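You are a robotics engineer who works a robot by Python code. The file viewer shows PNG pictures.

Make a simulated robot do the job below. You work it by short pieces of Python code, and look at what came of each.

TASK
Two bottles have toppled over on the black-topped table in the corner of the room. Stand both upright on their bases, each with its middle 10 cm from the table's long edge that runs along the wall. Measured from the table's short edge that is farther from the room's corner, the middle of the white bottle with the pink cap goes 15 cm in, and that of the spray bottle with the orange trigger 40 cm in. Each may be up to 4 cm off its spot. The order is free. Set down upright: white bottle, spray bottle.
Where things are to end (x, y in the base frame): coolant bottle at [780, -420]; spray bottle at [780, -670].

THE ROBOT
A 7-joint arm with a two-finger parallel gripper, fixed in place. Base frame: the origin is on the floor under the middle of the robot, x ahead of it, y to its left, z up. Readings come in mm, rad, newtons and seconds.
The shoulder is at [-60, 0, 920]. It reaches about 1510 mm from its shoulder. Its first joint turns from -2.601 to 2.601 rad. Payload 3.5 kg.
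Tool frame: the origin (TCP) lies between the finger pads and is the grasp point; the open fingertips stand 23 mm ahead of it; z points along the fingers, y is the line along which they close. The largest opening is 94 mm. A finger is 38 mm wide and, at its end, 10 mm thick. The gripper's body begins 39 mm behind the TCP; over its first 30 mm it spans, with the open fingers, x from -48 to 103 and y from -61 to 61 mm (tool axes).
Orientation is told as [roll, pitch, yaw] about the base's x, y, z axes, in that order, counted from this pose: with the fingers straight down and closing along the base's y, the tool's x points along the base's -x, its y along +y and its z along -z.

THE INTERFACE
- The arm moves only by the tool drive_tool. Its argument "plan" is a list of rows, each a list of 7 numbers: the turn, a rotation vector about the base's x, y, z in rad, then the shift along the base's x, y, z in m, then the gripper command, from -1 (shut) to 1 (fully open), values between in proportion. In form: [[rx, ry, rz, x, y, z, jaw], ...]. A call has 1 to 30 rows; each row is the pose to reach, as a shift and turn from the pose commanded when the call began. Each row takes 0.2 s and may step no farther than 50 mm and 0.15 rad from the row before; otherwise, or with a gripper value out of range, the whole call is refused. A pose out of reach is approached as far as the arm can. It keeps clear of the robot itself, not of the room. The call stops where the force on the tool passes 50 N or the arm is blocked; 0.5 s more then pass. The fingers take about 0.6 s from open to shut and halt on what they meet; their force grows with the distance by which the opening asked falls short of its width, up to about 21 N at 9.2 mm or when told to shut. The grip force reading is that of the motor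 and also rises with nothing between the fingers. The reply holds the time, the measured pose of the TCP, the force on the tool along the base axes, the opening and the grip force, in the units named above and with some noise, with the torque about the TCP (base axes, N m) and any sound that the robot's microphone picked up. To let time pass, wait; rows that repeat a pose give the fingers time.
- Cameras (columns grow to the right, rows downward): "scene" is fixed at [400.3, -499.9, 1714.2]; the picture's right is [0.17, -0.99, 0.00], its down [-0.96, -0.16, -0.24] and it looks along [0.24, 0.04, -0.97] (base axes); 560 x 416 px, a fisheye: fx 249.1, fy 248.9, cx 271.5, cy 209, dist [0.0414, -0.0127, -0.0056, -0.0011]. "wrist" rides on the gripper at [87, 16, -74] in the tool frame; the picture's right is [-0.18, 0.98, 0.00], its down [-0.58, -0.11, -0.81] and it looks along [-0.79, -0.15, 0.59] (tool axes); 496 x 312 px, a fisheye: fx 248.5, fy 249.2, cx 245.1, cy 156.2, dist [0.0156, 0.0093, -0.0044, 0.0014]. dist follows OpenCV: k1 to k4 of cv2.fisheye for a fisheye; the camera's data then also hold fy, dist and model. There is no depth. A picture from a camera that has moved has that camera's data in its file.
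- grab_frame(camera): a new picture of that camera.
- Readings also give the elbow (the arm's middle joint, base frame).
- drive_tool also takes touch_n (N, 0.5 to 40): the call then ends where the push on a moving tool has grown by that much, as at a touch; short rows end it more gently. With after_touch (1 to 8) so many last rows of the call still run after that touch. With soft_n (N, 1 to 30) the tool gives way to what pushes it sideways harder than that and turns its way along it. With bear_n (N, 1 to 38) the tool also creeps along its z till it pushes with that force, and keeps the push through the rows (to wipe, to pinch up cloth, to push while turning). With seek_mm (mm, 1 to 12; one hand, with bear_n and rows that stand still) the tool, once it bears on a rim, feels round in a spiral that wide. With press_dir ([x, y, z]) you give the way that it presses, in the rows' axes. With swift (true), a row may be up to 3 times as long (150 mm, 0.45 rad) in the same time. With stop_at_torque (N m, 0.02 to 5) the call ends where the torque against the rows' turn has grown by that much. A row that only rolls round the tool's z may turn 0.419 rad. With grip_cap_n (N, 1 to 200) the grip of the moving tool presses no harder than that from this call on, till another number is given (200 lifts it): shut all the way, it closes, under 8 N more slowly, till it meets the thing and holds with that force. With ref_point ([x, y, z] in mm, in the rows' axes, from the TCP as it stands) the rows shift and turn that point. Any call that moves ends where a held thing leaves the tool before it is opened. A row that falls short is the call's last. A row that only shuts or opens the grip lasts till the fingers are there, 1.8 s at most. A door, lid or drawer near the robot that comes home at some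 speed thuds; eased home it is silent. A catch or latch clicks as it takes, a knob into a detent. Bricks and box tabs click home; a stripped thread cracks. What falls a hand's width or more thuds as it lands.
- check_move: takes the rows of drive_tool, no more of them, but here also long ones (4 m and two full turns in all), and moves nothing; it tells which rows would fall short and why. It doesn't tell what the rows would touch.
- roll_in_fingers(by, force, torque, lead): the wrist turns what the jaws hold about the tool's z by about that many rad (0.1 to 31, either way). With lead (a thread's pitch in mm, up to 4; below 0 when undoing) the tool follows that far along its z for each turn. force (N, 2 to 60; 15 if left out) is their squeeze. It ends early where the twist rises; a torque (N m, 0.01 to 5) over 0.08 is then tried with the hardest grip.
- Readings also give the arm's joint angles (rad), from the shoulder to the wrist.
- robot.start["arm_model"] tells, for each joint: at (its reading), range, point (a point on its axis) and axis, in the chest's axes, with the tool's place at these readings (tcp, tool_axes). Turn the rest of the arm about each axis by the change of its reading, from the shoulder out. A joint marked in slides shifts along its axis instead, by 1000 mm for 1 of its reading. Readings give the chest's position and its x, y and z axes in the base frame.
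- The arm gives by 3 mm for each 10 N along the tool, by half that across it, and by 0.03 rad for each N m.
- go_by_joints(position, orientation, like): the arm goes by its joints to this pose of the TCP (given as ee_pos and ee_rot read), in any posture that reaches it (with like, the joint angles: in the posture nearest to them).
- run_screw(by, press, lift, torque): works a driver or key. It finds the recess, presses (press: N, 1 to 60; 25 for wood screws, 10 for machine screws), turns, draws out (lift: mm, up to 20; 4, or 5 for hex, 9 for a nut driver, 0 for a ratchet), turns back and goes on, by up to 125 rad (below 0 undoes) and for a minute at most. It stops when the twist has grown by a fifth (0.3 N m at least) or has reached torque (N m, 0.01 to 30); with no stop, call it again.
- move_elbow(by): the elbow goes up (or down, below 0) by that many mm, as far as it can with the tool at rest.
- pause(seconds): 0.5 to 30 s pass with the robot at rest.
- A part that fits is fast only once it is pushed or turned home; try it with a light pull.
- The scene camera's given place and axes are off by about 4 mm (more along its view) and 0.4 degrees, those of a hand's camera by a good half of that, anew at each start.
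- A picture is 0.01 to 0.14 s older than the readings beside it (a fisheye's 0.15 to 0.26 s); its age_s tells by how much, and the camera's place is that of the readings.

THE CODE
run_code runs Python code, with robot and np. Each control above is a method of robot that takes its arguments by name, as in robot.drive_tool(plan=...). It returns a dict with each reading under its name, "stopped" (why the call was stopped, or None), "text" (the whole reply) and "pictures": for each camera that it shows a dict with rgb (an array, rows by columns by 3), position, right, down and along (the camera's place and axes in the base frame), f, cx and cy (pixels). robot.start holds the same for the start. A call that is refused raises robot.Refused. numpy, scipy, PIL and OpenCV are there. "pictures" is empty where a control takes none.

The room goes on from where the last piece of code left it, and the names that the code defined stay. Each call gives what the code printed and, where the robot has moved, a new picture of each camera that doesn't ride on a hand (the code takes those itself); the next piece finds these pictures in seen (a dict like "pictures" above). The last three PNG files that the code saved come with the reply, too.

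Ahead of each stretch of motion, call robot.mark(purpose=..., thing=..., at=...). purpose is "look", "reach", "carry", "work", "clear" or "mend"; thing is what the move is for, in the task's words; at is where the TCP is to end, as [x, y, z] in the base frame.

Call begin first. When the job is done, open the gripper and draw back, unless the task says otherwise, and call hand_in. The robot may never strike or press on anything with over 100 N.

Request:
begin()

```text
The code runs in /workdir/runs/start0.
t: 0.0
ee_pos: [773.8, 93.3, 766.2]
ee_rot: [-0.001, 0.0, 0.0]
wrist_force: [0.0, -1.0, 0.7]
ft_torque: [0.01, 0.0, 0.0]
finger_gap: 94.0
grip_force: 0.0
joint angles: [-0.11, 1.593, 0.134, 0.164, 0.0, -1.593, 0.11]
elbow: [676.2, 83.3, 938.4]
chest position: [-59.7, 1.2, 918.6]
chest axes: [[1.0, 0.0, 0.0002], [0.0, 1.0, -0.0003], [-0.0002, 0.0003, 1.0]]
at 0 s; pictures: scene
```

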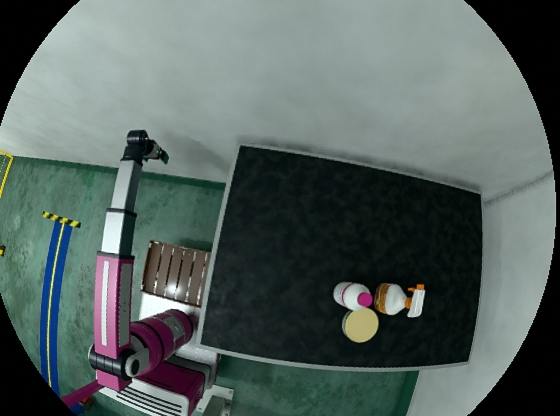

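```python
import numpy as np, cv2
from PIL import Image
s=robot.start
print({k:v for k,v in s.items() if k not in('pictures',)})
for k,p in s['pictures'].items():
    print(k,{a:b for a,b in p.items() if a!='rgb'})
r=robot.grab_frame(camera='scene'); P=r['pictures']['scene']
Image.fromarray(P['rgb'][255:365,310:450]).resize((1120,880),Image.BICUBIC).save('a.png')
w=robot.grab_frame(camera='wrist')['pictures']['wrist']
print({a:b for a,b in w.items() if a!='rgb'})
Image.fromarray(w['rgb']).resize((992,624),Image.BICUBIC).save('b.png')
Image.fromarray(P['rgb']).resize((1400,1040),Image.BICUBIC).save('c.png')
```

```text
{'stopped': None, 'text': 't: 0.0\nee_pos: [773.8, 93.3, 766.2]\nee_rot: [-0.001, 0.0, 0.0]\nwrist_force: [0.0, -1.0, 0.7]\nft_torque: [0.01, 0.0, 0.0]\nfinger_gap: 94.0\ngrip_force: 0.0\njoint angles: [-0.11, 1.593, 0.134, 0.164, 0.0, -1.593, 0.11]\nelbow: [676.2, 83.3, 938.4]\nchest position: [-59.7, 1.2, 918.6]\nchest axes: [[1.0, 0.0, 0.0002], [0.0, 1.0, -0.0003], [-0.0002, 0.0003, 1.0]]', 't': 0.0, 'ee_pos': [773.8, 93.3, 766.2], 'ee_rot': [-0.001, 0.0, 0.0], 'wrist_force': [0.0, -1.0, 0.7], 'ft_torque': [0.01, 0.0, 0.0], 'finger_gap': 94.0, 'grip_force': 0.0, 'joint angles': [-0.11, 1.593, 0.134, 0.164, 0.0, -1.593, 0.11], 'elbow': [676.2, 83.3, 938.4], 'chest position': [-59.7, 1.2, 918.6], 'chest axes': [[1.0, 0.0, 0.0002], [0.0, 1.0, -0.0003], [-0.0002, 0.0003, 1.0]], 'arm_model': {'at': [-0.11013, 1.59418, 0.13369, 0.16476, -0.00017, -1.59383, 0.10996], 'range': [[-2.56563, 2.56563], [0.66323, 2.40855], [0.0, 0.40143], [0.0, 0.40143], [-2.86234, 2.86234], [-2.00713, 2.00713], [-3.00197, 3.00197]], 'point': [[0.2, -0.3, -129.1], [0.2, -0.3, 0.9], [550.3, 60.5, 13.8], [733.9, 80.8, 18.1], [733.9, 80.8, 18.1], [833.2, 91.8, 20.4], [833.3, 91.8, -44.6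]], 'axis': [[-0.0002, 0.0003, -1.0], [0.1099, -0.9939, -0.0004], [0.9937, 0.1099, 0.0233], [0.9937, 0.1099, 0.0233], [0.9937, 0.1099, 0.0233], [0.1099, -0.9939, -0.0003], [0.0001, 0.0003, -1.0]], 'slides': [False, False, True, True, False, False, False], 'tcp': [833.3, 91.8, -151.6], 'tool_axes': [[-1.0, -0.0002, -0.0001], [-0.0002, 1.0, 0.0003], [0.0001, 0.0003, -1.0]]}}
scene {'position': array([ 400.3, -499.9, 1714.2]), 'right': array([ 0.1688, -0.9857,  0.    ]), 'down': array([-0.9567, -0.1638, -0.2406]), 'along': array([ 0.2371,  0.0406, -0.9706]), 'f': 249.1, 'cx': 271.5, 'cy': 209.0, 'fy': 248.9, 'dist': array([ 0.0414, -0.0127, -0.0056, -0.0011]), 'model': 'fisheye', 'age_s': 0.165}
wrist {'position': array([684.8, 108.5, 840.9]), 'right': array([ 1.851e-01,  9.827e-01, -8.000e-04]), 'down': array([ 0.5802, -0.1087,  0.8071]), 'along': array([ 0.7931, -0.1499, -0.5904]), 'f': 248.5, 'cx': 245.1, 'cy': 156.2, 'fy': 249.2, 'dist': array([ 0.0156,  0.0093, -0.0044,  0.0014]), 'model': 'fisheye', 'age_s': 0.188}
{'position': array([684.8, 108.5, 840.9]), 'right': array([ 1.851e-01,  9.827e-01, -8.000e-04]), 'down': array([ 0.5802, -0.1087,  0.8071]), 'along': array([ 0.7931, -0.1499, -0.5904]), 'f': 248.5, 'cx': 245.1, 'cy': 156.2, 'fy': 249.2, 'dist': array([ 0.0156,  0.0093, -0.0044,  0.0014]), 'model': 'fisheye', 'age_s': 0.188}
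at 0 s; pictures: a.png, b.png, c.png
```

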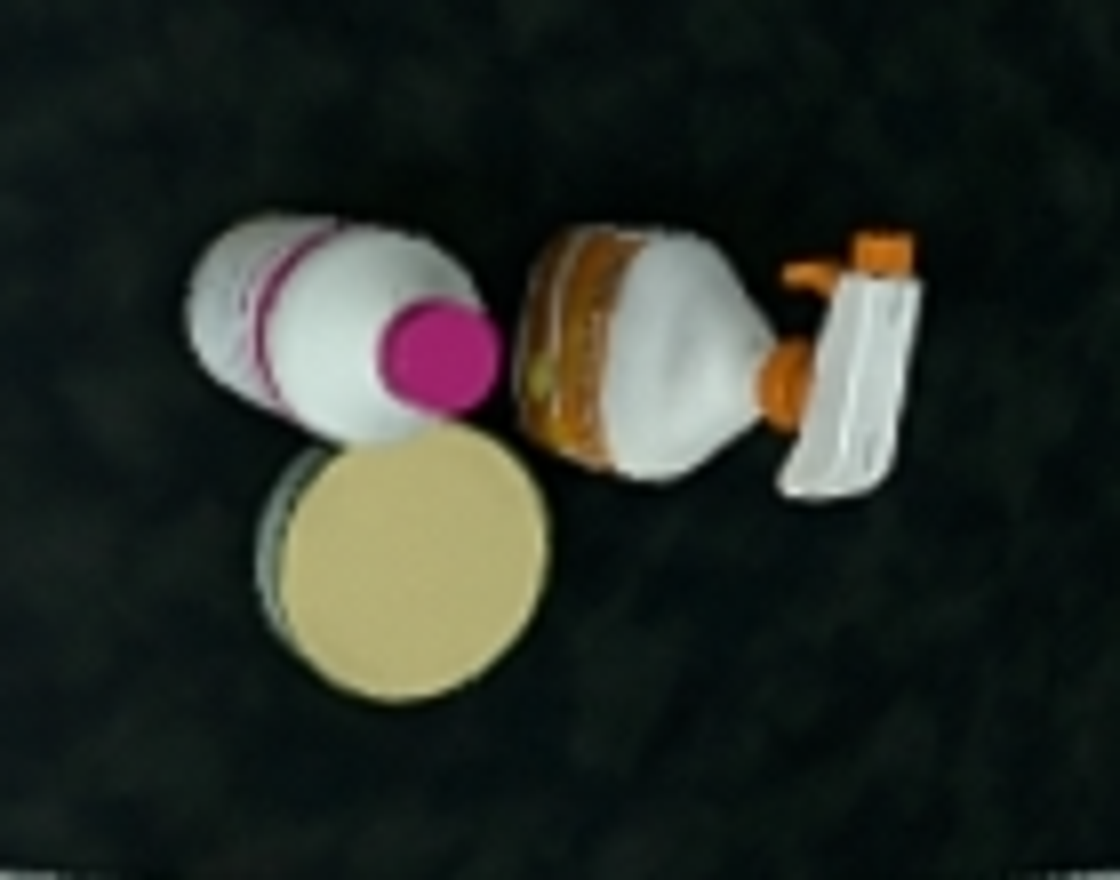

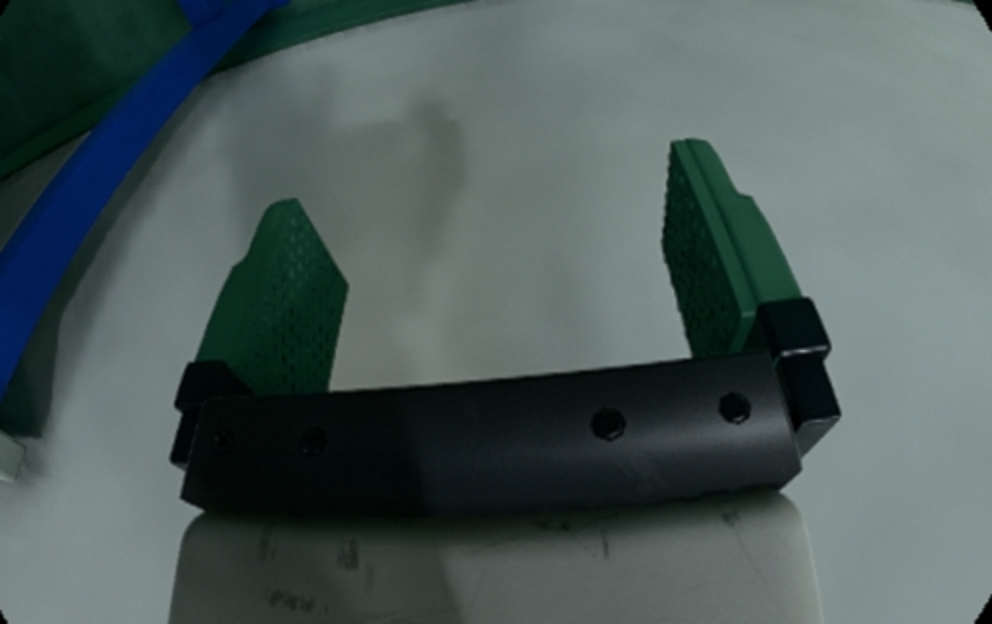

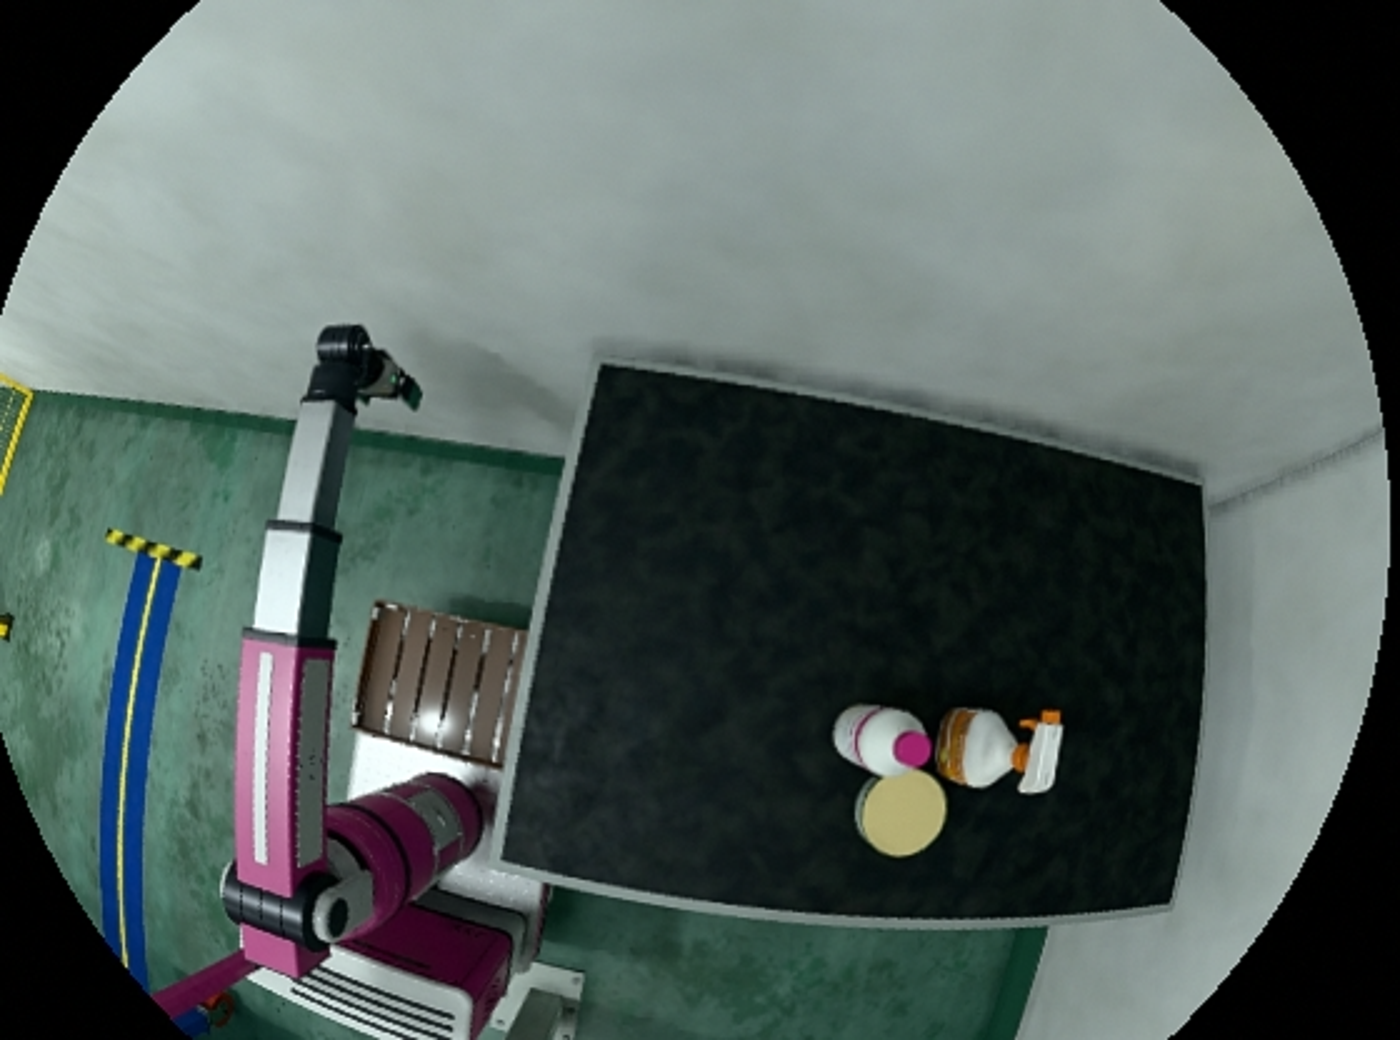

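```python
def ray(P,u,v):
    x=(u-P['cx'])/P['f']; y=(v-P['cy'])/P['fy']
    td=np.hypot(x,y); th=td; k=P['dist']
    for _ in range(20):
        th-= (th*(1+k[0]*th**2+k[1]*th**4+k[2]*th**6+k[3]*th**8)-td)/(1+3*k[0]*th**2+5*k[1]*th**4+7*k[2]*th**6+9*k[3]*th**8)
    sc=np.sin(th)/td if td>1e-9 else 1
    d=P['right']*x*sc+P['down']*y*sc+P['along']*np.cos(th)
    return d/np.linalg.norm(d)
def hit(P,u,v,z):
    d=ray(P,u,v); return P['position']+d*(z-P['position'][2])/d[2]
def proj(P,X):
    X=np.atleast_2d(np.array(X,float))-P['position']
    a=X@P['right'];b=X@P['down'];c=X@P['along'];rr=np.hypot(a,b)+1e-12
    th=np.arctan2(rr,c);k=P['dist']
    td=th*(1+k[0]*th**2+k[1]*th**4+k[2]*th**6+k[3]*th**8)
    return np.c_[P['cx']+P['f']*td*a/rr,P['cy']+P['fy']*td*b/rr]
def avg(cam,n=8):
    ps=[robot.grab_frame(camera=cam)['pictures'][cam] for _ in range(n)]
    q=dict(ps[-1]); q['rgb']=np.mean([p['rgb'] for p in ps],0).round().astype(np.uint8); return q
S0=avg('scene',10)
cs=[(596/2.5,357/2.5),(1207/2.5,481/2.5),(1175/2.5,912/2.5),(492/2.5,868/2.5)]
for z in (700,750,800,850,900,950):
    print(z,[hit(S0,u-.5,v-.5,z)[:2].round() for u,v in cs])
def crop(P,x0,y0,x1,y1,sc,name,gam=1.0):
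    im=(255*(P['rgb'][y0:y1,x0:x1]/255.)**gam).astype(np.uint8)
    im=cv2.resize(im,None,fx=sc,fy=sc,interpolation=cv2.INTER_CUBIC)
    if name: Image.fromarray(im).save(name)
    return im
crop(S0,325,270,435,350,12,'a.png',0.7)
crop(S0,80,115,260,255,6,'b.png',0.7)
crop(S0,60,280,260,416,6,'c.png',0.7);
```

```text
700 [array([ 935., -251.]), array([  942., -1593.]), array([   11., -1594.]), array([  18., -251.])]
750 [array([ 909., -263.]), array([  915., -1539.]), array([   31., -1540.]), array([  37., -263.])]
800 [array([ 883., -275.]), array([  888., -1486.]), array([   50., -1486.]), array([  56., -275.])]
850 [array([ 856., -288.]), array([  862., -1432.]), array([   69., -1432.]), array([  75., -287.])]
900 [array([ 830., -300.]), array([  835., -1378.]), array([   88., -1379.]), array([  94., -300.])]
950 [array([ 803., -312.]), array([  808., -1324.]), array([  107., -1325.]), array([ 112., -312.])]
at 0 s; pictures: a.png, b.png, c.png
```

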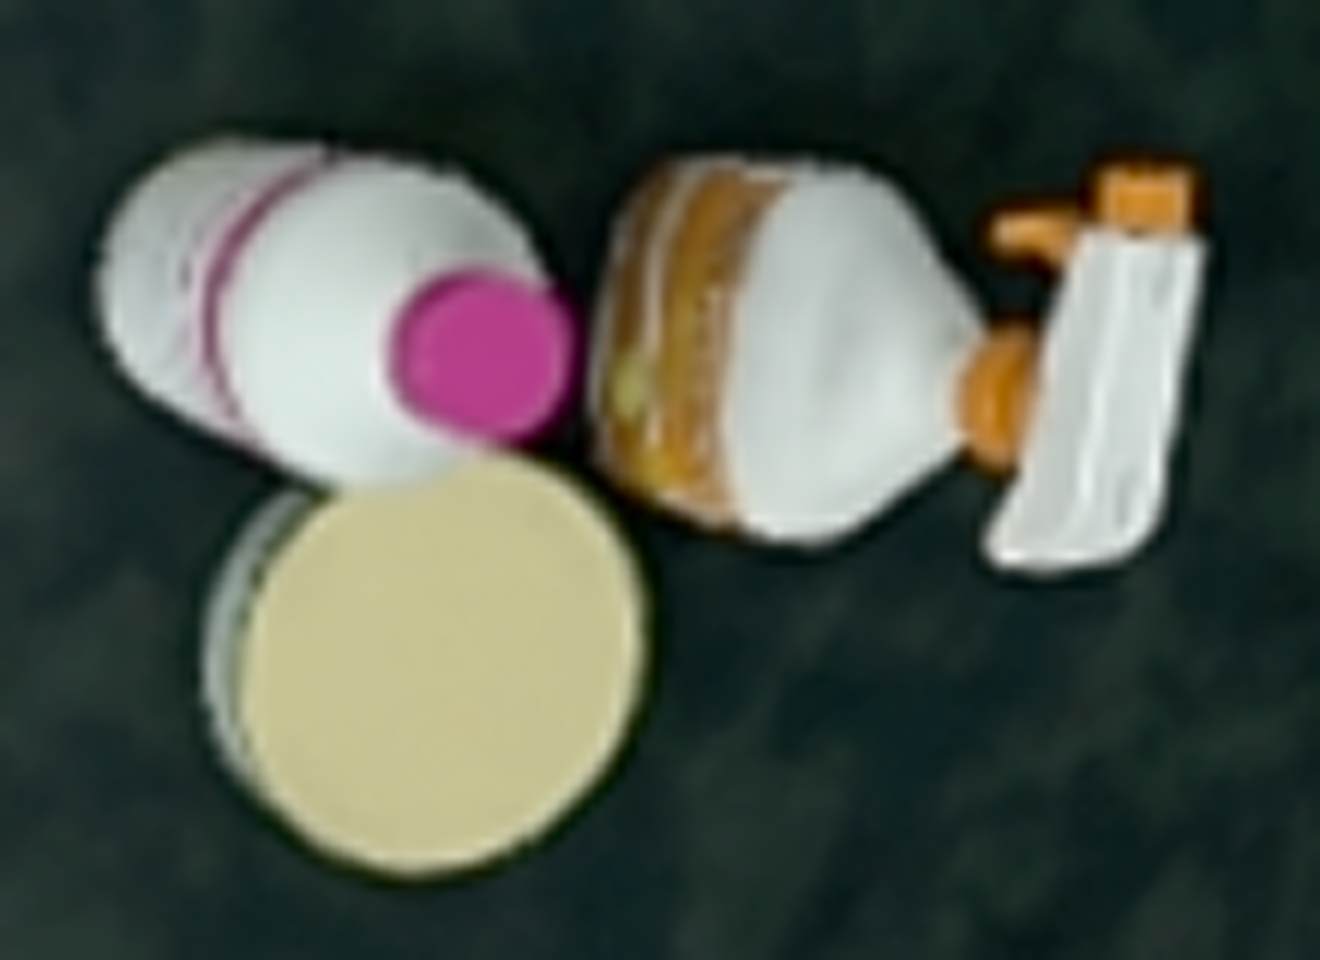

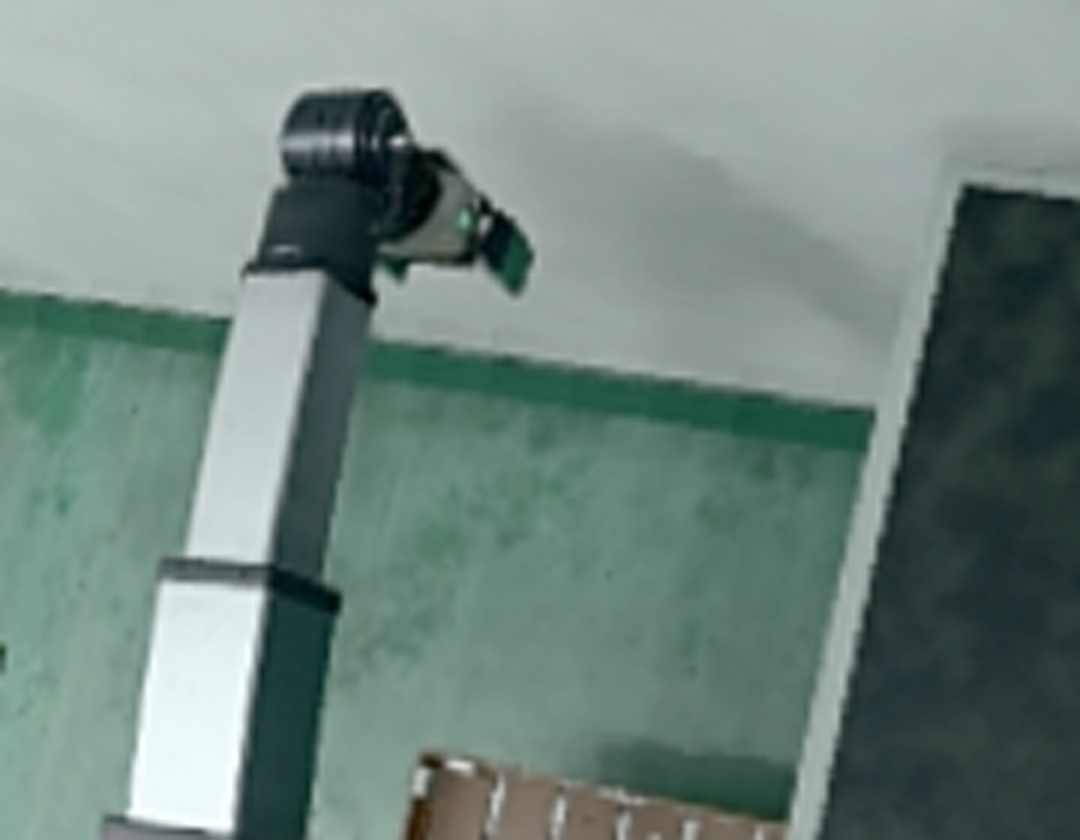

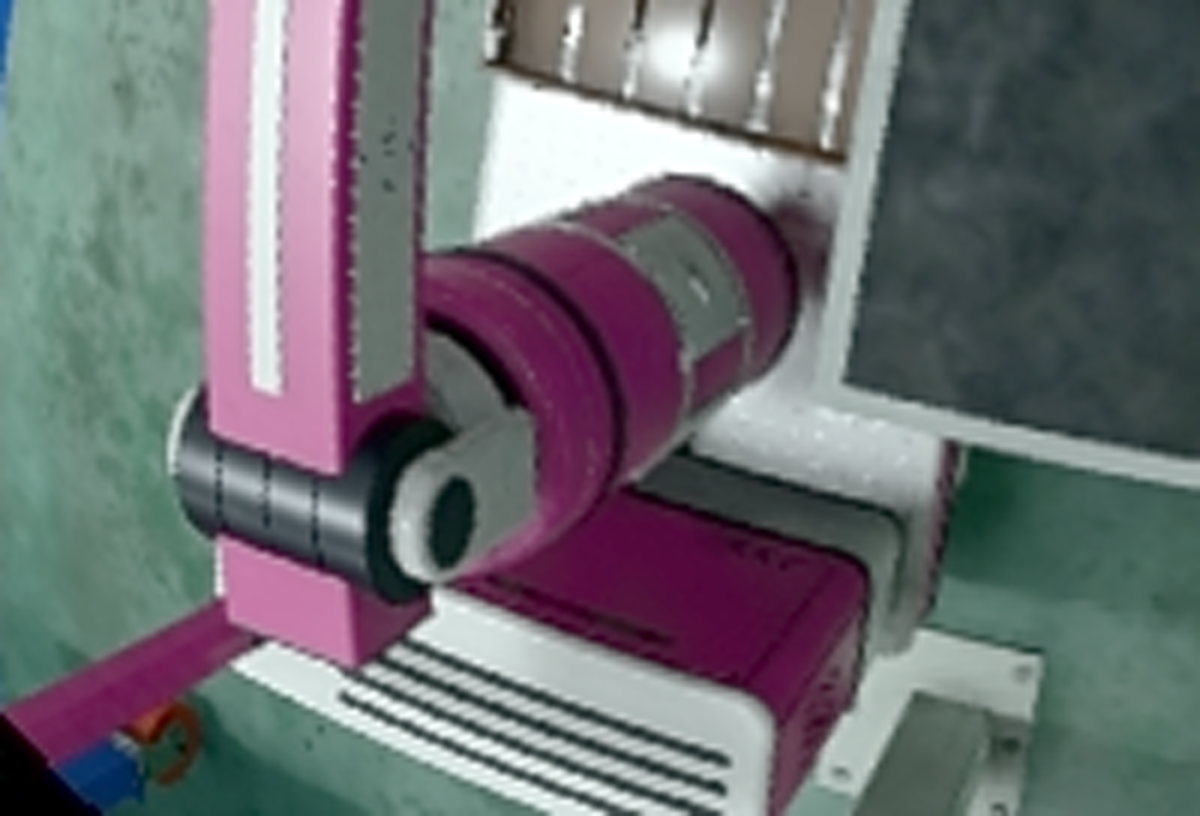

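```python
def c2p(x,y): return (325+x/12-.5,270+y/12-.5)
def show(n,x,y,zs): print(n,[hit(S0,*c2p(x,y),z).round() for z in zs])
show('wbase',243,280,[800])
show('wbase L',98,270,[800]);show('wbase T',250,135,[800])
show('wsh',385,322,[900,930,950,970])
show('cap',488,358,[980,1000,1020,1040,1060])
show('capT',500,275,[1030]);show('capB',476,442,[1030])
show('tin',443,665,[850,880,900]); show('tinbase',205,660,[800]);show('tinL',242,660,[850,880]);show('tinR',645,665,[850,880])
show('tinT',470,455,[850,880]);show('tinB',415,876,[850,880])
show('sp base near',595,330,[800]);show('sp base T',670,165,[800]);show('sp base B',620,485,[800])
show('sp sh T',860,165,[880,900,920]);show('sp sh B',810,545,[880,900,920])
show('sp collar',1015,398,[960,980,1000,1020])
show('sp head top',1145,400,[1020,1040,1060,1080])
show('sp nozzle',1145,165,[1020,1040,1060,1080])
show('sp tail',1060,570,[1020,1040,1060,1080])
```

```text
wbase [array([ 355., -782.,  800.])]
wbase L [array([ 352., -736.,  800.])]
wbase T [array([ 400., -777.,  800.])]
wsh [array([ 352., -794.,  900.]), array([ 354., -784.,  930.]), array([ 355., -776.,  950.]), array([ 357., -769.,  970.])]
cap [array([ 351., -795.,  980.]), array([ 352., -787., 1000.]), array([ 353., -779., 1020.]), array([ 355., -771., 1040.]), array([ 356., -762., 1060.])]
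capT [array([ 374., -774., 1030.])]
capB [array([ 334., -775., 1030.])]
tin [array([ 248., -848.,  850.]), array([ 254., -836.,  880.]), array([ 257., -828.,  900.])]
tinbase [array([ 235., -790.,  800.])]
tinL [array([ 245., -785.,  850.]), array([ 250., -776.,  880.])]
tinR [array([ 253., -915.,  850.]), array([ 258., -900.,  880.])]
tinT [array([ 313., -846.,  850.]), array([ 316., -834.,  880.])]
tinB [array([ 183., -852.,  850.]), array([ 190., -840.,  880.])]
sp base near [array([ 351., -902.,  800.])]
sp base T [array([ 406., -921.,  800.])]
sp base B [array([ 302., -919.,  800.])]
sp sh T [array([ 411., -947.,  880.]), array([ 411., -936.,  900.]), array([ 410., -926.,  920.])]
sp sh B [array([ 297., -948.,  880.]), array([ 299., -938.,  900.]), array([ 302., -927.,  920.])]
sp collar [array([ 350., -963.,  960.]), array([ 351., -951.,  980.]), array([ 353., -939., 1000.]), array([ 354., -927., 1020.])]
sp head top [array([ 355., -967., 1020.]), array([ 357., -953., 1040.]), array([ 358., -940., 1060.]), array([ 359., -927., 1080.])]
sp nozzle [array([ 416., -958., 1020.]), array([ 415., -945., 1040.]), array([ 415., -931., 1060.]), array([ 414., -918., 1080.])]
sp tail [array([ 311., -948., 1020.]), array([ 313., -935., 1040.]), array([ 316., -922., 1060.]), array([ 318., -909., 1080.])]
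at 0 s; pictures: none, as the robot has not moved
```

```python
from scipy.spatial.transform import Rotation as Ro, Slerp
T0=np.diag([-1.,1,-1])
def ori(yaw,tilt=0): return Ro.from_euler('z',yaw,degrees=True)*Ro.from_euler('y',-tilt,degrees=True)
cmd={'p':np.array(s['ee_pos']),'R':Ro.identity()}
def path(ctrl,R1,jaw0,jaw1=None,step=42,n=None,rs=(0,1)):
    from math import comb
    jaw1=jaw0 if jaw1 is None else jaw1
    C=np.array([cmd['p']]+[np.array(c,float) for c in ctrl]);m=len(C)-1
    t=np.linspace(0,1,400)[:,None]
    B=sum(comb(m,i)*t**i*(1-t)**(m-i)*C[i] for i in range(m+1))
    L=np.r_[0,np.cumsum(np.linalg.norm(np.diff(B,axis=0),axis=1))]
    rv=(R1*cmd['R'].inv()).as_rotvec()
    for N in ([n] if n else range(3,31)):
        v=np.minimum(1,np.minimum(np.arange(1,N+1),np.arange(N,0,-1))/3.5);u=np.cumsum(v)/v.sum()
        ur=np.clip((u-rs[0])/(rs[1]-rs[0]),0,1)
        if np.diff(np.r_[0,u]).max()*L[-1]<=step and np.diff(np.r_[0,ur]).max()*np.linalg.norm(rv)<=0.13: break
    pts=np.c_[[np.interp(u*L[-1],L,B[:,k]) for k in range(3)]].T
    return [list(map(float,np.r_[rv*b,(p-cmd['p'])/1000,jaw0+(jaw1-jaw0)*a])) for a,b,p in zip(u,ur,pts)]
def run(plan,**k):
    r=robot.drive_tool(plan=plan,**k)
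    if r['stopped']:
        cmd['p']=np.array(r['ee_pos']);cmd['R']=Ro.from_euler('xyz',r['ee_rot'])
    else:
        cmd['p']=cmd['p']+1000*np.array(plan[-1][3:6]);cmd['R']=Ro.from_rotvec(plan[-1][:3])*cmd['R']
    print(r['text']);return r
W0=w
def wcam(p,R):
    q=dict(W0);q['position']=np.array(p)+R.apply(W0['position']-np.array(s['ee_pos']))
    for k in('right','down','along'):q[k]=R.apply(W0[k])
    return q
def ring(c,rx,ry,z): a=np.linspace(0,2*np.pi,48);return np.c_[c[0]+rx*np.cos(a),c[1]+ry*np.sin(a),0*a+z]
def draw(P,curves,sc,name,gam=0.8,box=None):
    x0,y0,x1,y1=box or (0,0,P['rgb'].shape[1],P['rgb'].shape[0])
    im=crop(P,x0,y0,x1,y1,sc,None,gam)
    for c in curves: cv2.polylines(im,[((proj(P,c)-[x0,y0]+.5)*sc).round().astype(np.int32)],False,(255,255,0),1,cv2.LINE_AA)
    Image.fromarray(im).save(name)
cw=(354,-781);csp=(355,-932)
cur=[ring(cw,45,45,800),ring(cw,45,45,935),ring(cw,20,20,1018),ring(csp,55,30,800),ring(csp,55,30,910),ring(csp,17,17,1010),ring((365,-932),50,14,1070)]
p1=[405,-655,1090];R1=ori(-80,22)
draw(wcam(p1,R1),cur,2,'a.png')
draw(wcam([354,-781,1070],ori(-80,0)),cur,2,'b.png')
pl=path([[720,-40,1020],p1],R1,1)
print(len(pl),robot.check_move(plan=pl)['text'])
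print('wall foot',hit(S0,80+600/6,115+405/6,0),hit(S0,80+100/6,115+335/6,0))
```

```text
25 every row is in reach
wall foot [906.58338987 294.26956653   0.        ] [ 900.89275956 1150.85332877    0.        ]
at 0 s; pictures: scene, a.png, b.png
```

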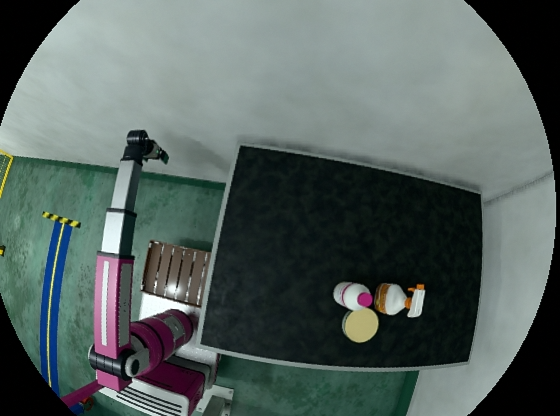

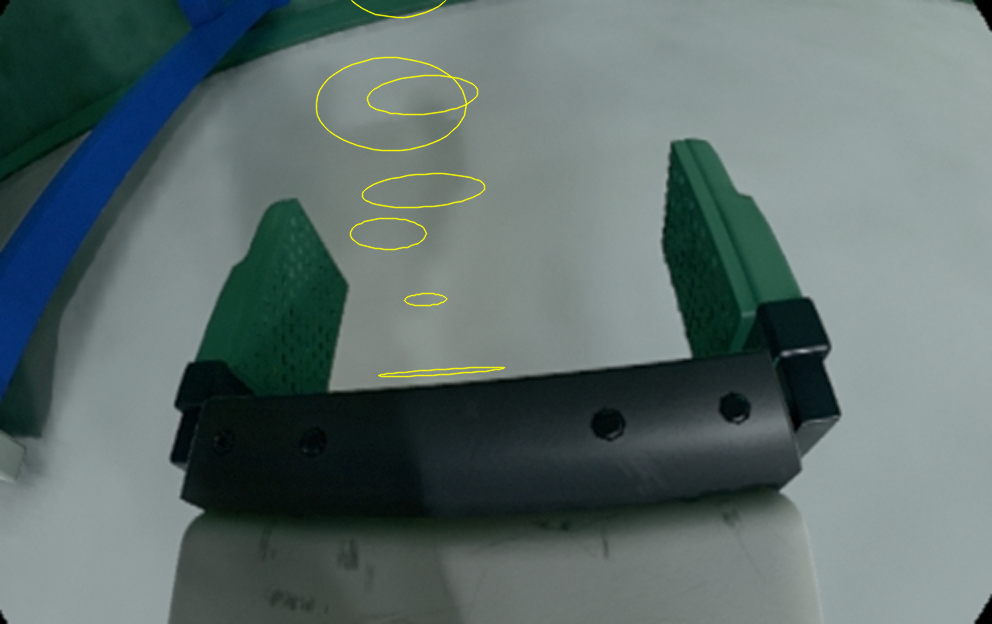

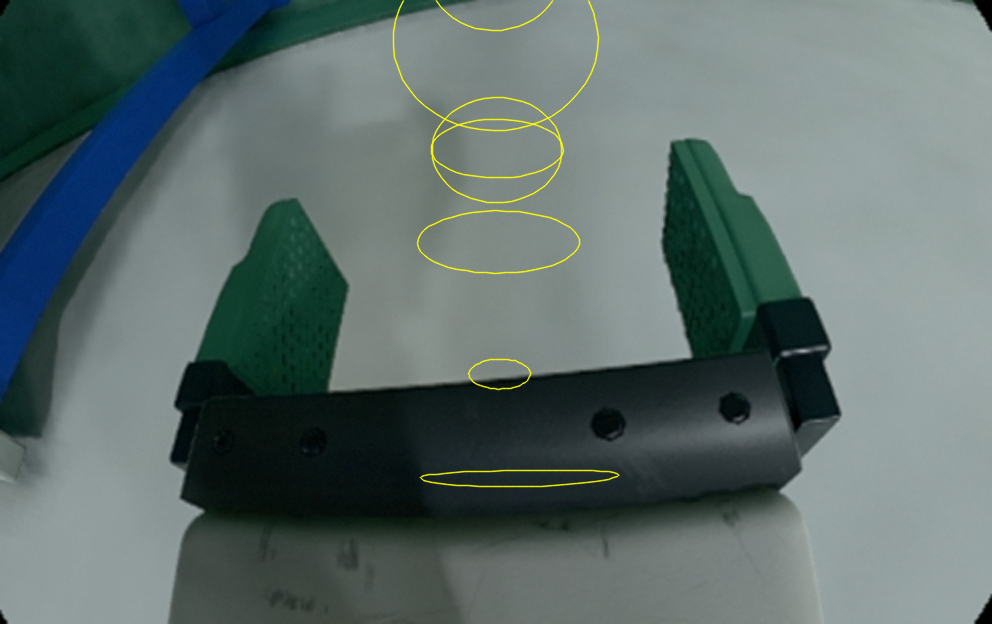

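```python
p1=[415,-650,1105];R1=ori(-88,22)
pl=path([[720,-40,1020],p1],R1,1)
c=robot.check_move(plan=pl)['text'];print(c)
if 'every row' in c:
    robot.mark(purpose='reach',thing='white bottle with the pink cap',at=p1)
    r=run(pl)
    W1=avg('wrist',6)
    draw(W1,cur,2.5,'a.png');crop(W1,140,0,340,210,5,'b.png',0.8)
```

```text
every row is in reach
t: 6.0
ee_pos: [412.8, -650.8, 1106.0]
ee_rot: [-0.001, -0.381, -1.537]
wrist_force: [0.2, -0.4, -0.3]
ft_torque: [-0.04, 0.01, 0.0]
finger_gap: 94.0
grip_force: 0.0
joint angles: [0.894, 2.002, 0.131, 0.155, -0.225, -1.688, 0.579]
elbow: [352.3, -516.8, 1221.8]
joints allow a turn about the tool's z of: [2.443, -3.491]
chest position: [-60.6, -0.0, 919.2]
chest axes: [[1.0, -0.0001, 0.0004], [0.0001, 1.0, 0.0008], [-0.0004, -0.0008, 1.0]]
at 6 s; pictures: scene, a.png, b.png
```

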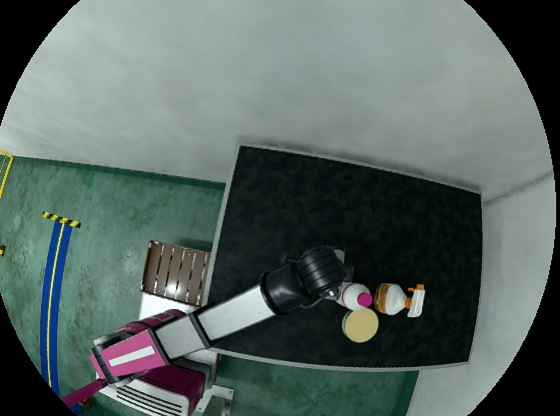

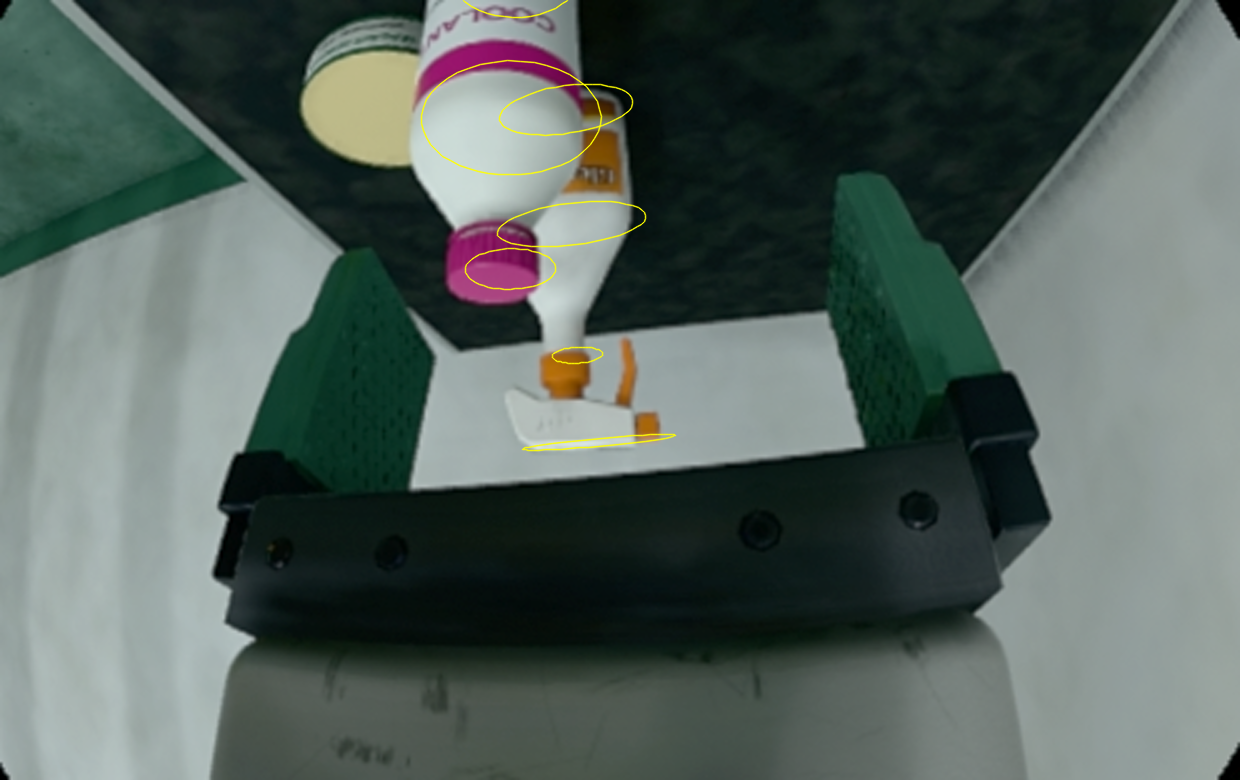

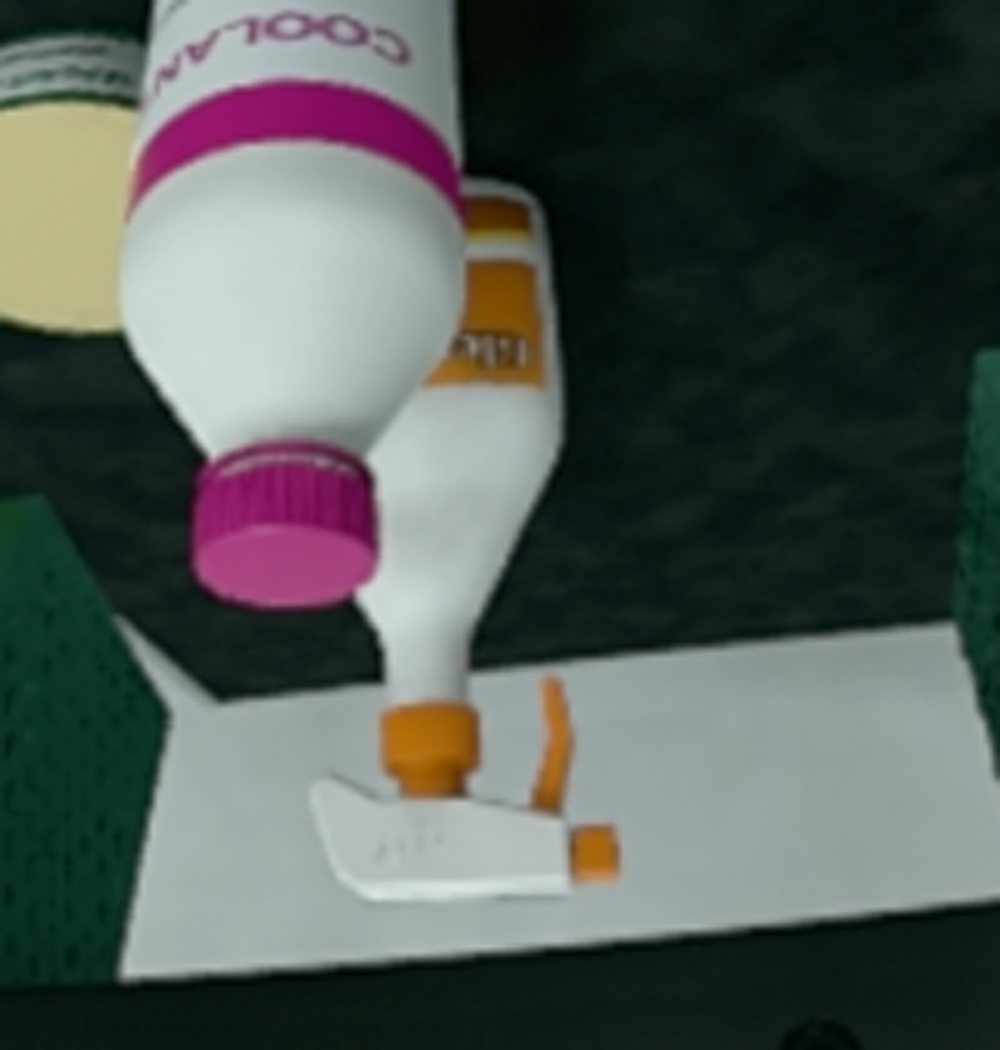

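```python
def tri(A,a,B,b):
    d1=ray(A,*a);d2=ray(B,*b)
    t=np.linalg.lstsq(np.c_[d1,-d2],B['position']-A['position'],rcond=None)[0]
    return (A['position']+t[0]*d1).round(1),(B['position']+t[1]*d2).round(1)
def w2p(x,y): return (140+x/5-.5,y/5-.5)
print(W1['position'])
print('cap',tri(S0,c2p(488,358),W1,w2p(285,566)))
print('nozzle tip',tri(S0,c2p(1145,168),W1,w2p(619,853)))
print('trigger tip',tri(S0,c2p(1010,230),W1,w2p(553,680)))
print('collar',tri(S0,c2p(1020,398),W1,w2p(430,718)))
print('tail low',tri(S0,c2p(990,555),W1,w2p(320,778)))
print('table far corner',tri(S0,(1171/2.5-.5,904/2.5-.5),W1,w2p(222,703)))
for z in (1015,1020,1025,1030):
    print(z,[hit(W1,*w2p(*q),z).round(1) for q in[(193,560),(377,560),(285,526),(285,607)]])
crop(W1,165,75,235,135,14,'a.png',0.8)
S1=avg('scene',6)
crop(S1,280,230,400,330,9,'b.png',0.6);
```

```text
[ 424.2 -543.  1141.3]
cap (array([ 354. , -775.6, 1027.4]), array([ 348.3, -773.5, 1026.9]))
nozzle tip (array([ 414. , -928.2, 1065.1]), array([ 405.9, -927.7, 1064.6]))
trigger tip (array([ 396.2, -926.9, 1005.9]), array([ 389.5, -926.2, 1005.5]))
collar (array([ 353.6, -932.6, 1012.6]), array([ 346.9, -931.1, 1012.2]))
tail low (array([ 315.4, -918. , 1033.1]), array([ 312.3, -917. , 1032.9]))
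table far corner (array([   68.2, -1468.2,   800.2]), array([   63.5, -1466.2,   799.8]))
1015 [array([ 321.1, -787.1, 1015. ]), array([ 361.8, -801.3, 1015. ]), array([ 346.8, -777.8, 1015. ]), array([ 332.7, -820.6, 1015. ])]
1020 [array([ 325.2, -777.4, 1020. ]), array([ 364.3, -791.1, 1020. ]), array([ 349.9, -768.5, 1020. ]), array([ 336.3, -809.7, 1020. ])]
1025 [array([ 329.3, -767.7, 1025. ]), array([ 366.8, -780.9, 1025. ]), array([ 352.9, -759.2, 1025. ]), array([ 340. , -798.7, 1025. ])]
1030 [array([ 333.4, -758.1, 1030. ]), array([ 369.2, -770.6, 1030. ]), array([ 356. , -749.9, 1030. ]), array([ 343.6, -787.7, 1030. ])]
at 6 s; pictures: a.png, b.png
```

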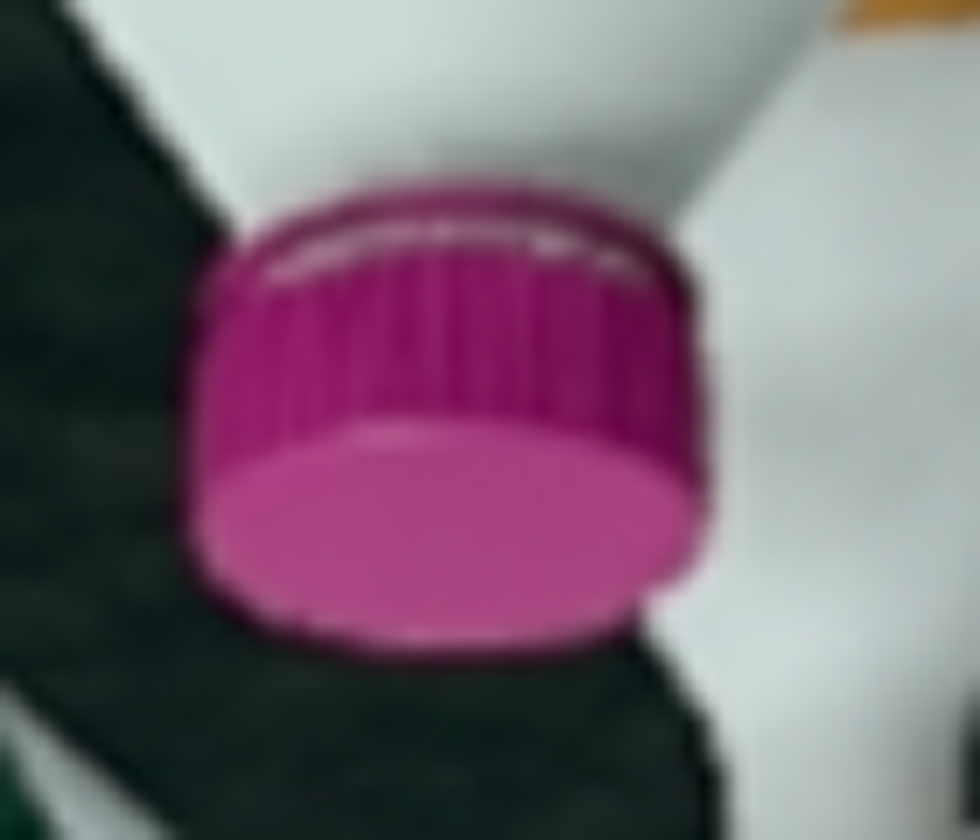

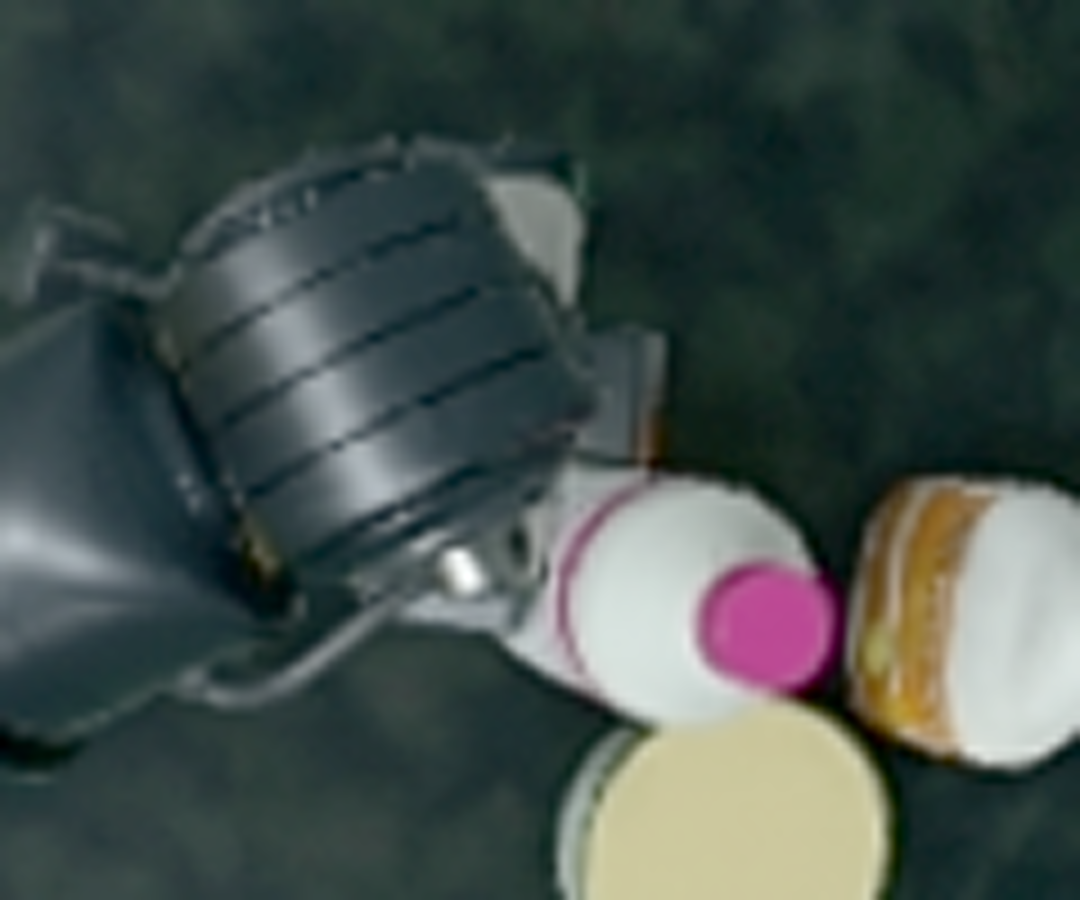

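```python
p2=[349,-777,1062];R2=ori(-88,0)
pl=path([[362,-750,1098],p2],R2,1,step=30)
c=robot.check_move(plan=pl)['text'];print(len(pl),c)
if 'every row' in c:
    robot.mark(purpose='reach',thing='white bottle with the pink cap',at=[349,-777,1027])
    r=run(pl)
    W2=avg('wrist',6)
    cw=(349,-777);csp=(348,-931)
    cur=[ring(cw,45,45,950),ring(cw,20,20,1025),ring(cw,20,20,1003),ring(csp,55,30,800),ring(csp,55,30,910),ring(csp,17,17,1010)]
    fing=[cmd['p']+(Ro.from_euler('xyz',r['ee_rot']).as_matrix()@T0@np.array([[19,y,-20],[19,y,23],[-19,y,23],[-19,y,-20]]).T).T-cmd['p']+np.array(r['ee_pos']) for y in(47,-47)]
    draw(W2,cur+fing,2.5,'a.png');crop(W2,185,0,315,130,8,'b.png',0.8)
```

```text
8 every row is in reach
t: 8.0
ee_pos: [347.7, -778.5, 1063.3]
ee_rot: [0.0, 0.001, -1.534]
wrist_force: [0.0, -0.1, 0.5]
ft_torque: [0.0, -0.01, 0.0]
finger_gap: 94.0
grip_force: 0.1
joint angles: [1.087, 1.918, 0.185, 0.209, -0.002, -1.916, 0.447]
elbow: [305.4, -693.2, 1204.1]
joints allow a turn about the tool's z of: [2.443, -0.175]
chest position: [-60.6, -0.3, 919.2]
chest axes: [[1.0, 0.0, 0.0005], [0.0, 1.0, 0.0011], [-0.0005, -0.0011, 1.0]]
at 8 s; pictures: scene, a.png, b.png
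```

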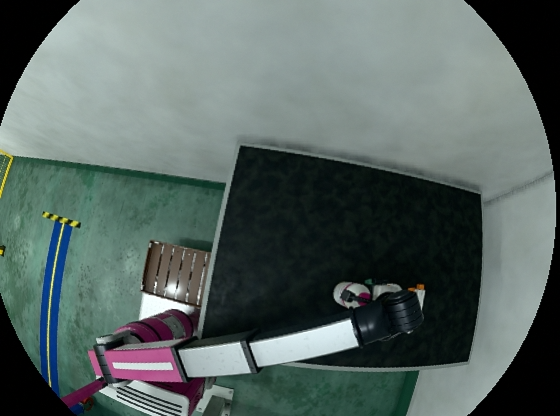

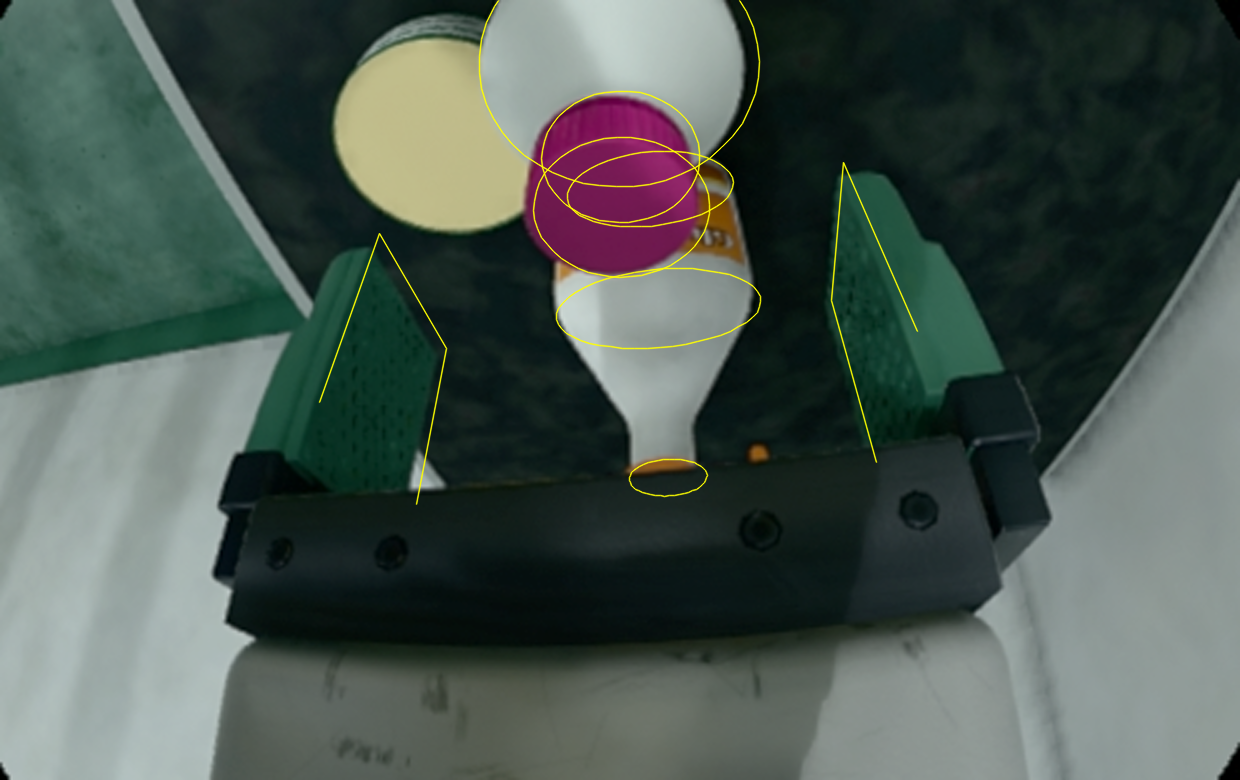

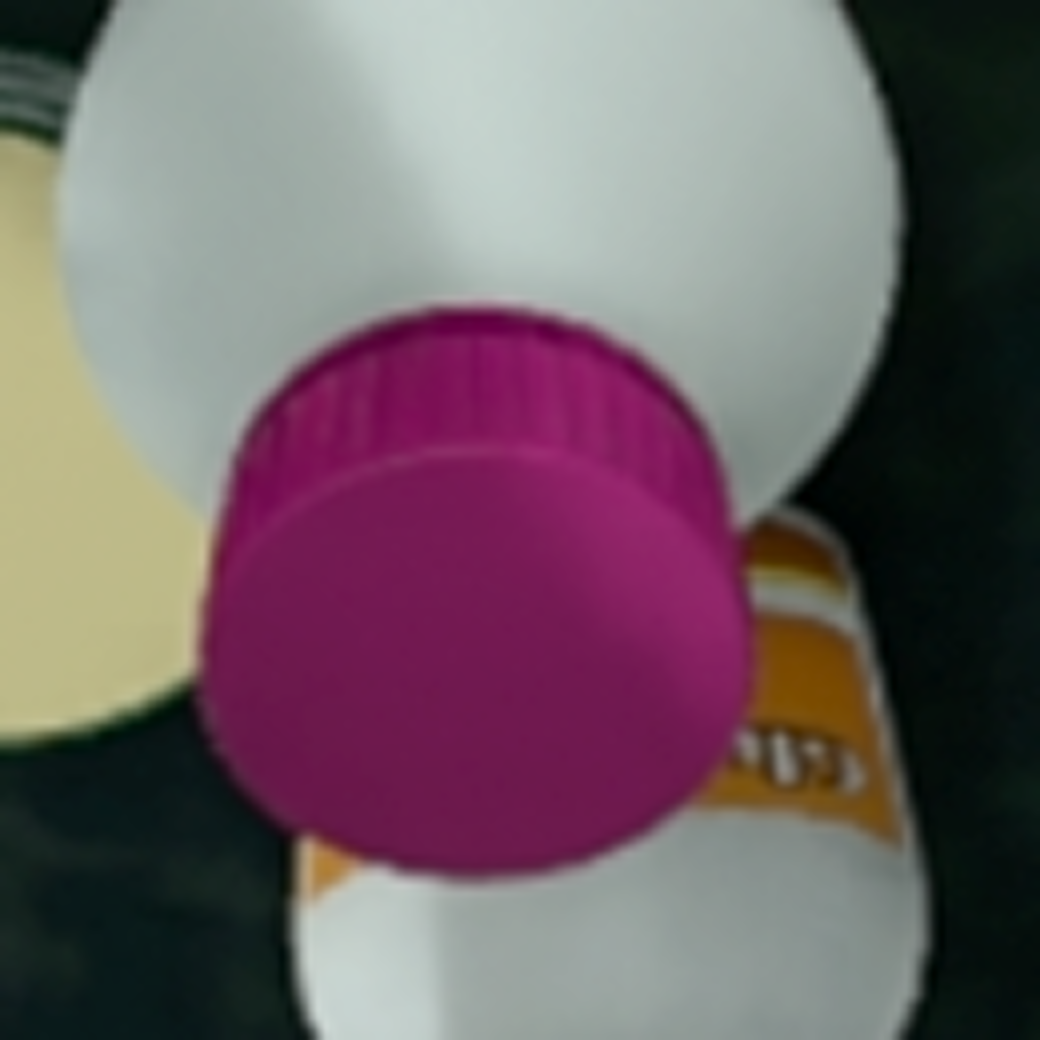

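```python
robot.mark(purpose='reach',thing='white bottle with the pink cap',at=[348,-777,1026])
pl=path([[349.6,-775.7,1024.5]],R2,1,0.3,step=16)
pl.append(pl[-1][:6]+[-1])
r=run(pl)
W3=avg('wrist',3);crop(W3,0,0,496,312,2,'a.png',0.8);
```

```text
t: 10.1
ee_pos: [348.9, -777.2, 1026.8]
ee_rot: [-0.001, 0.004, -1.533]
wrist_force: [-1.3, -0.1, 2.3]
ft_torque: [0.01, 0.08, -0.02]
finger_gap: 39.0
grip_force: 20.6
joint angles: [1.086, 1.88, 0.18, 0.202, 0.0, -1.881, 0.449]
elbow: [307.0, -694.2, 1171.1]
joints allow a turn about the tool's z of: [2.443, -3.316]
chest position: [-60.7, -0.3, 919.2]
chest axes: [[1.0, 0.0, 0.0005], [0.0, 1.0, 0.001], [-0.0005, -0.001, 1.0]]
at 10 s; pictures: scene, a.png
```

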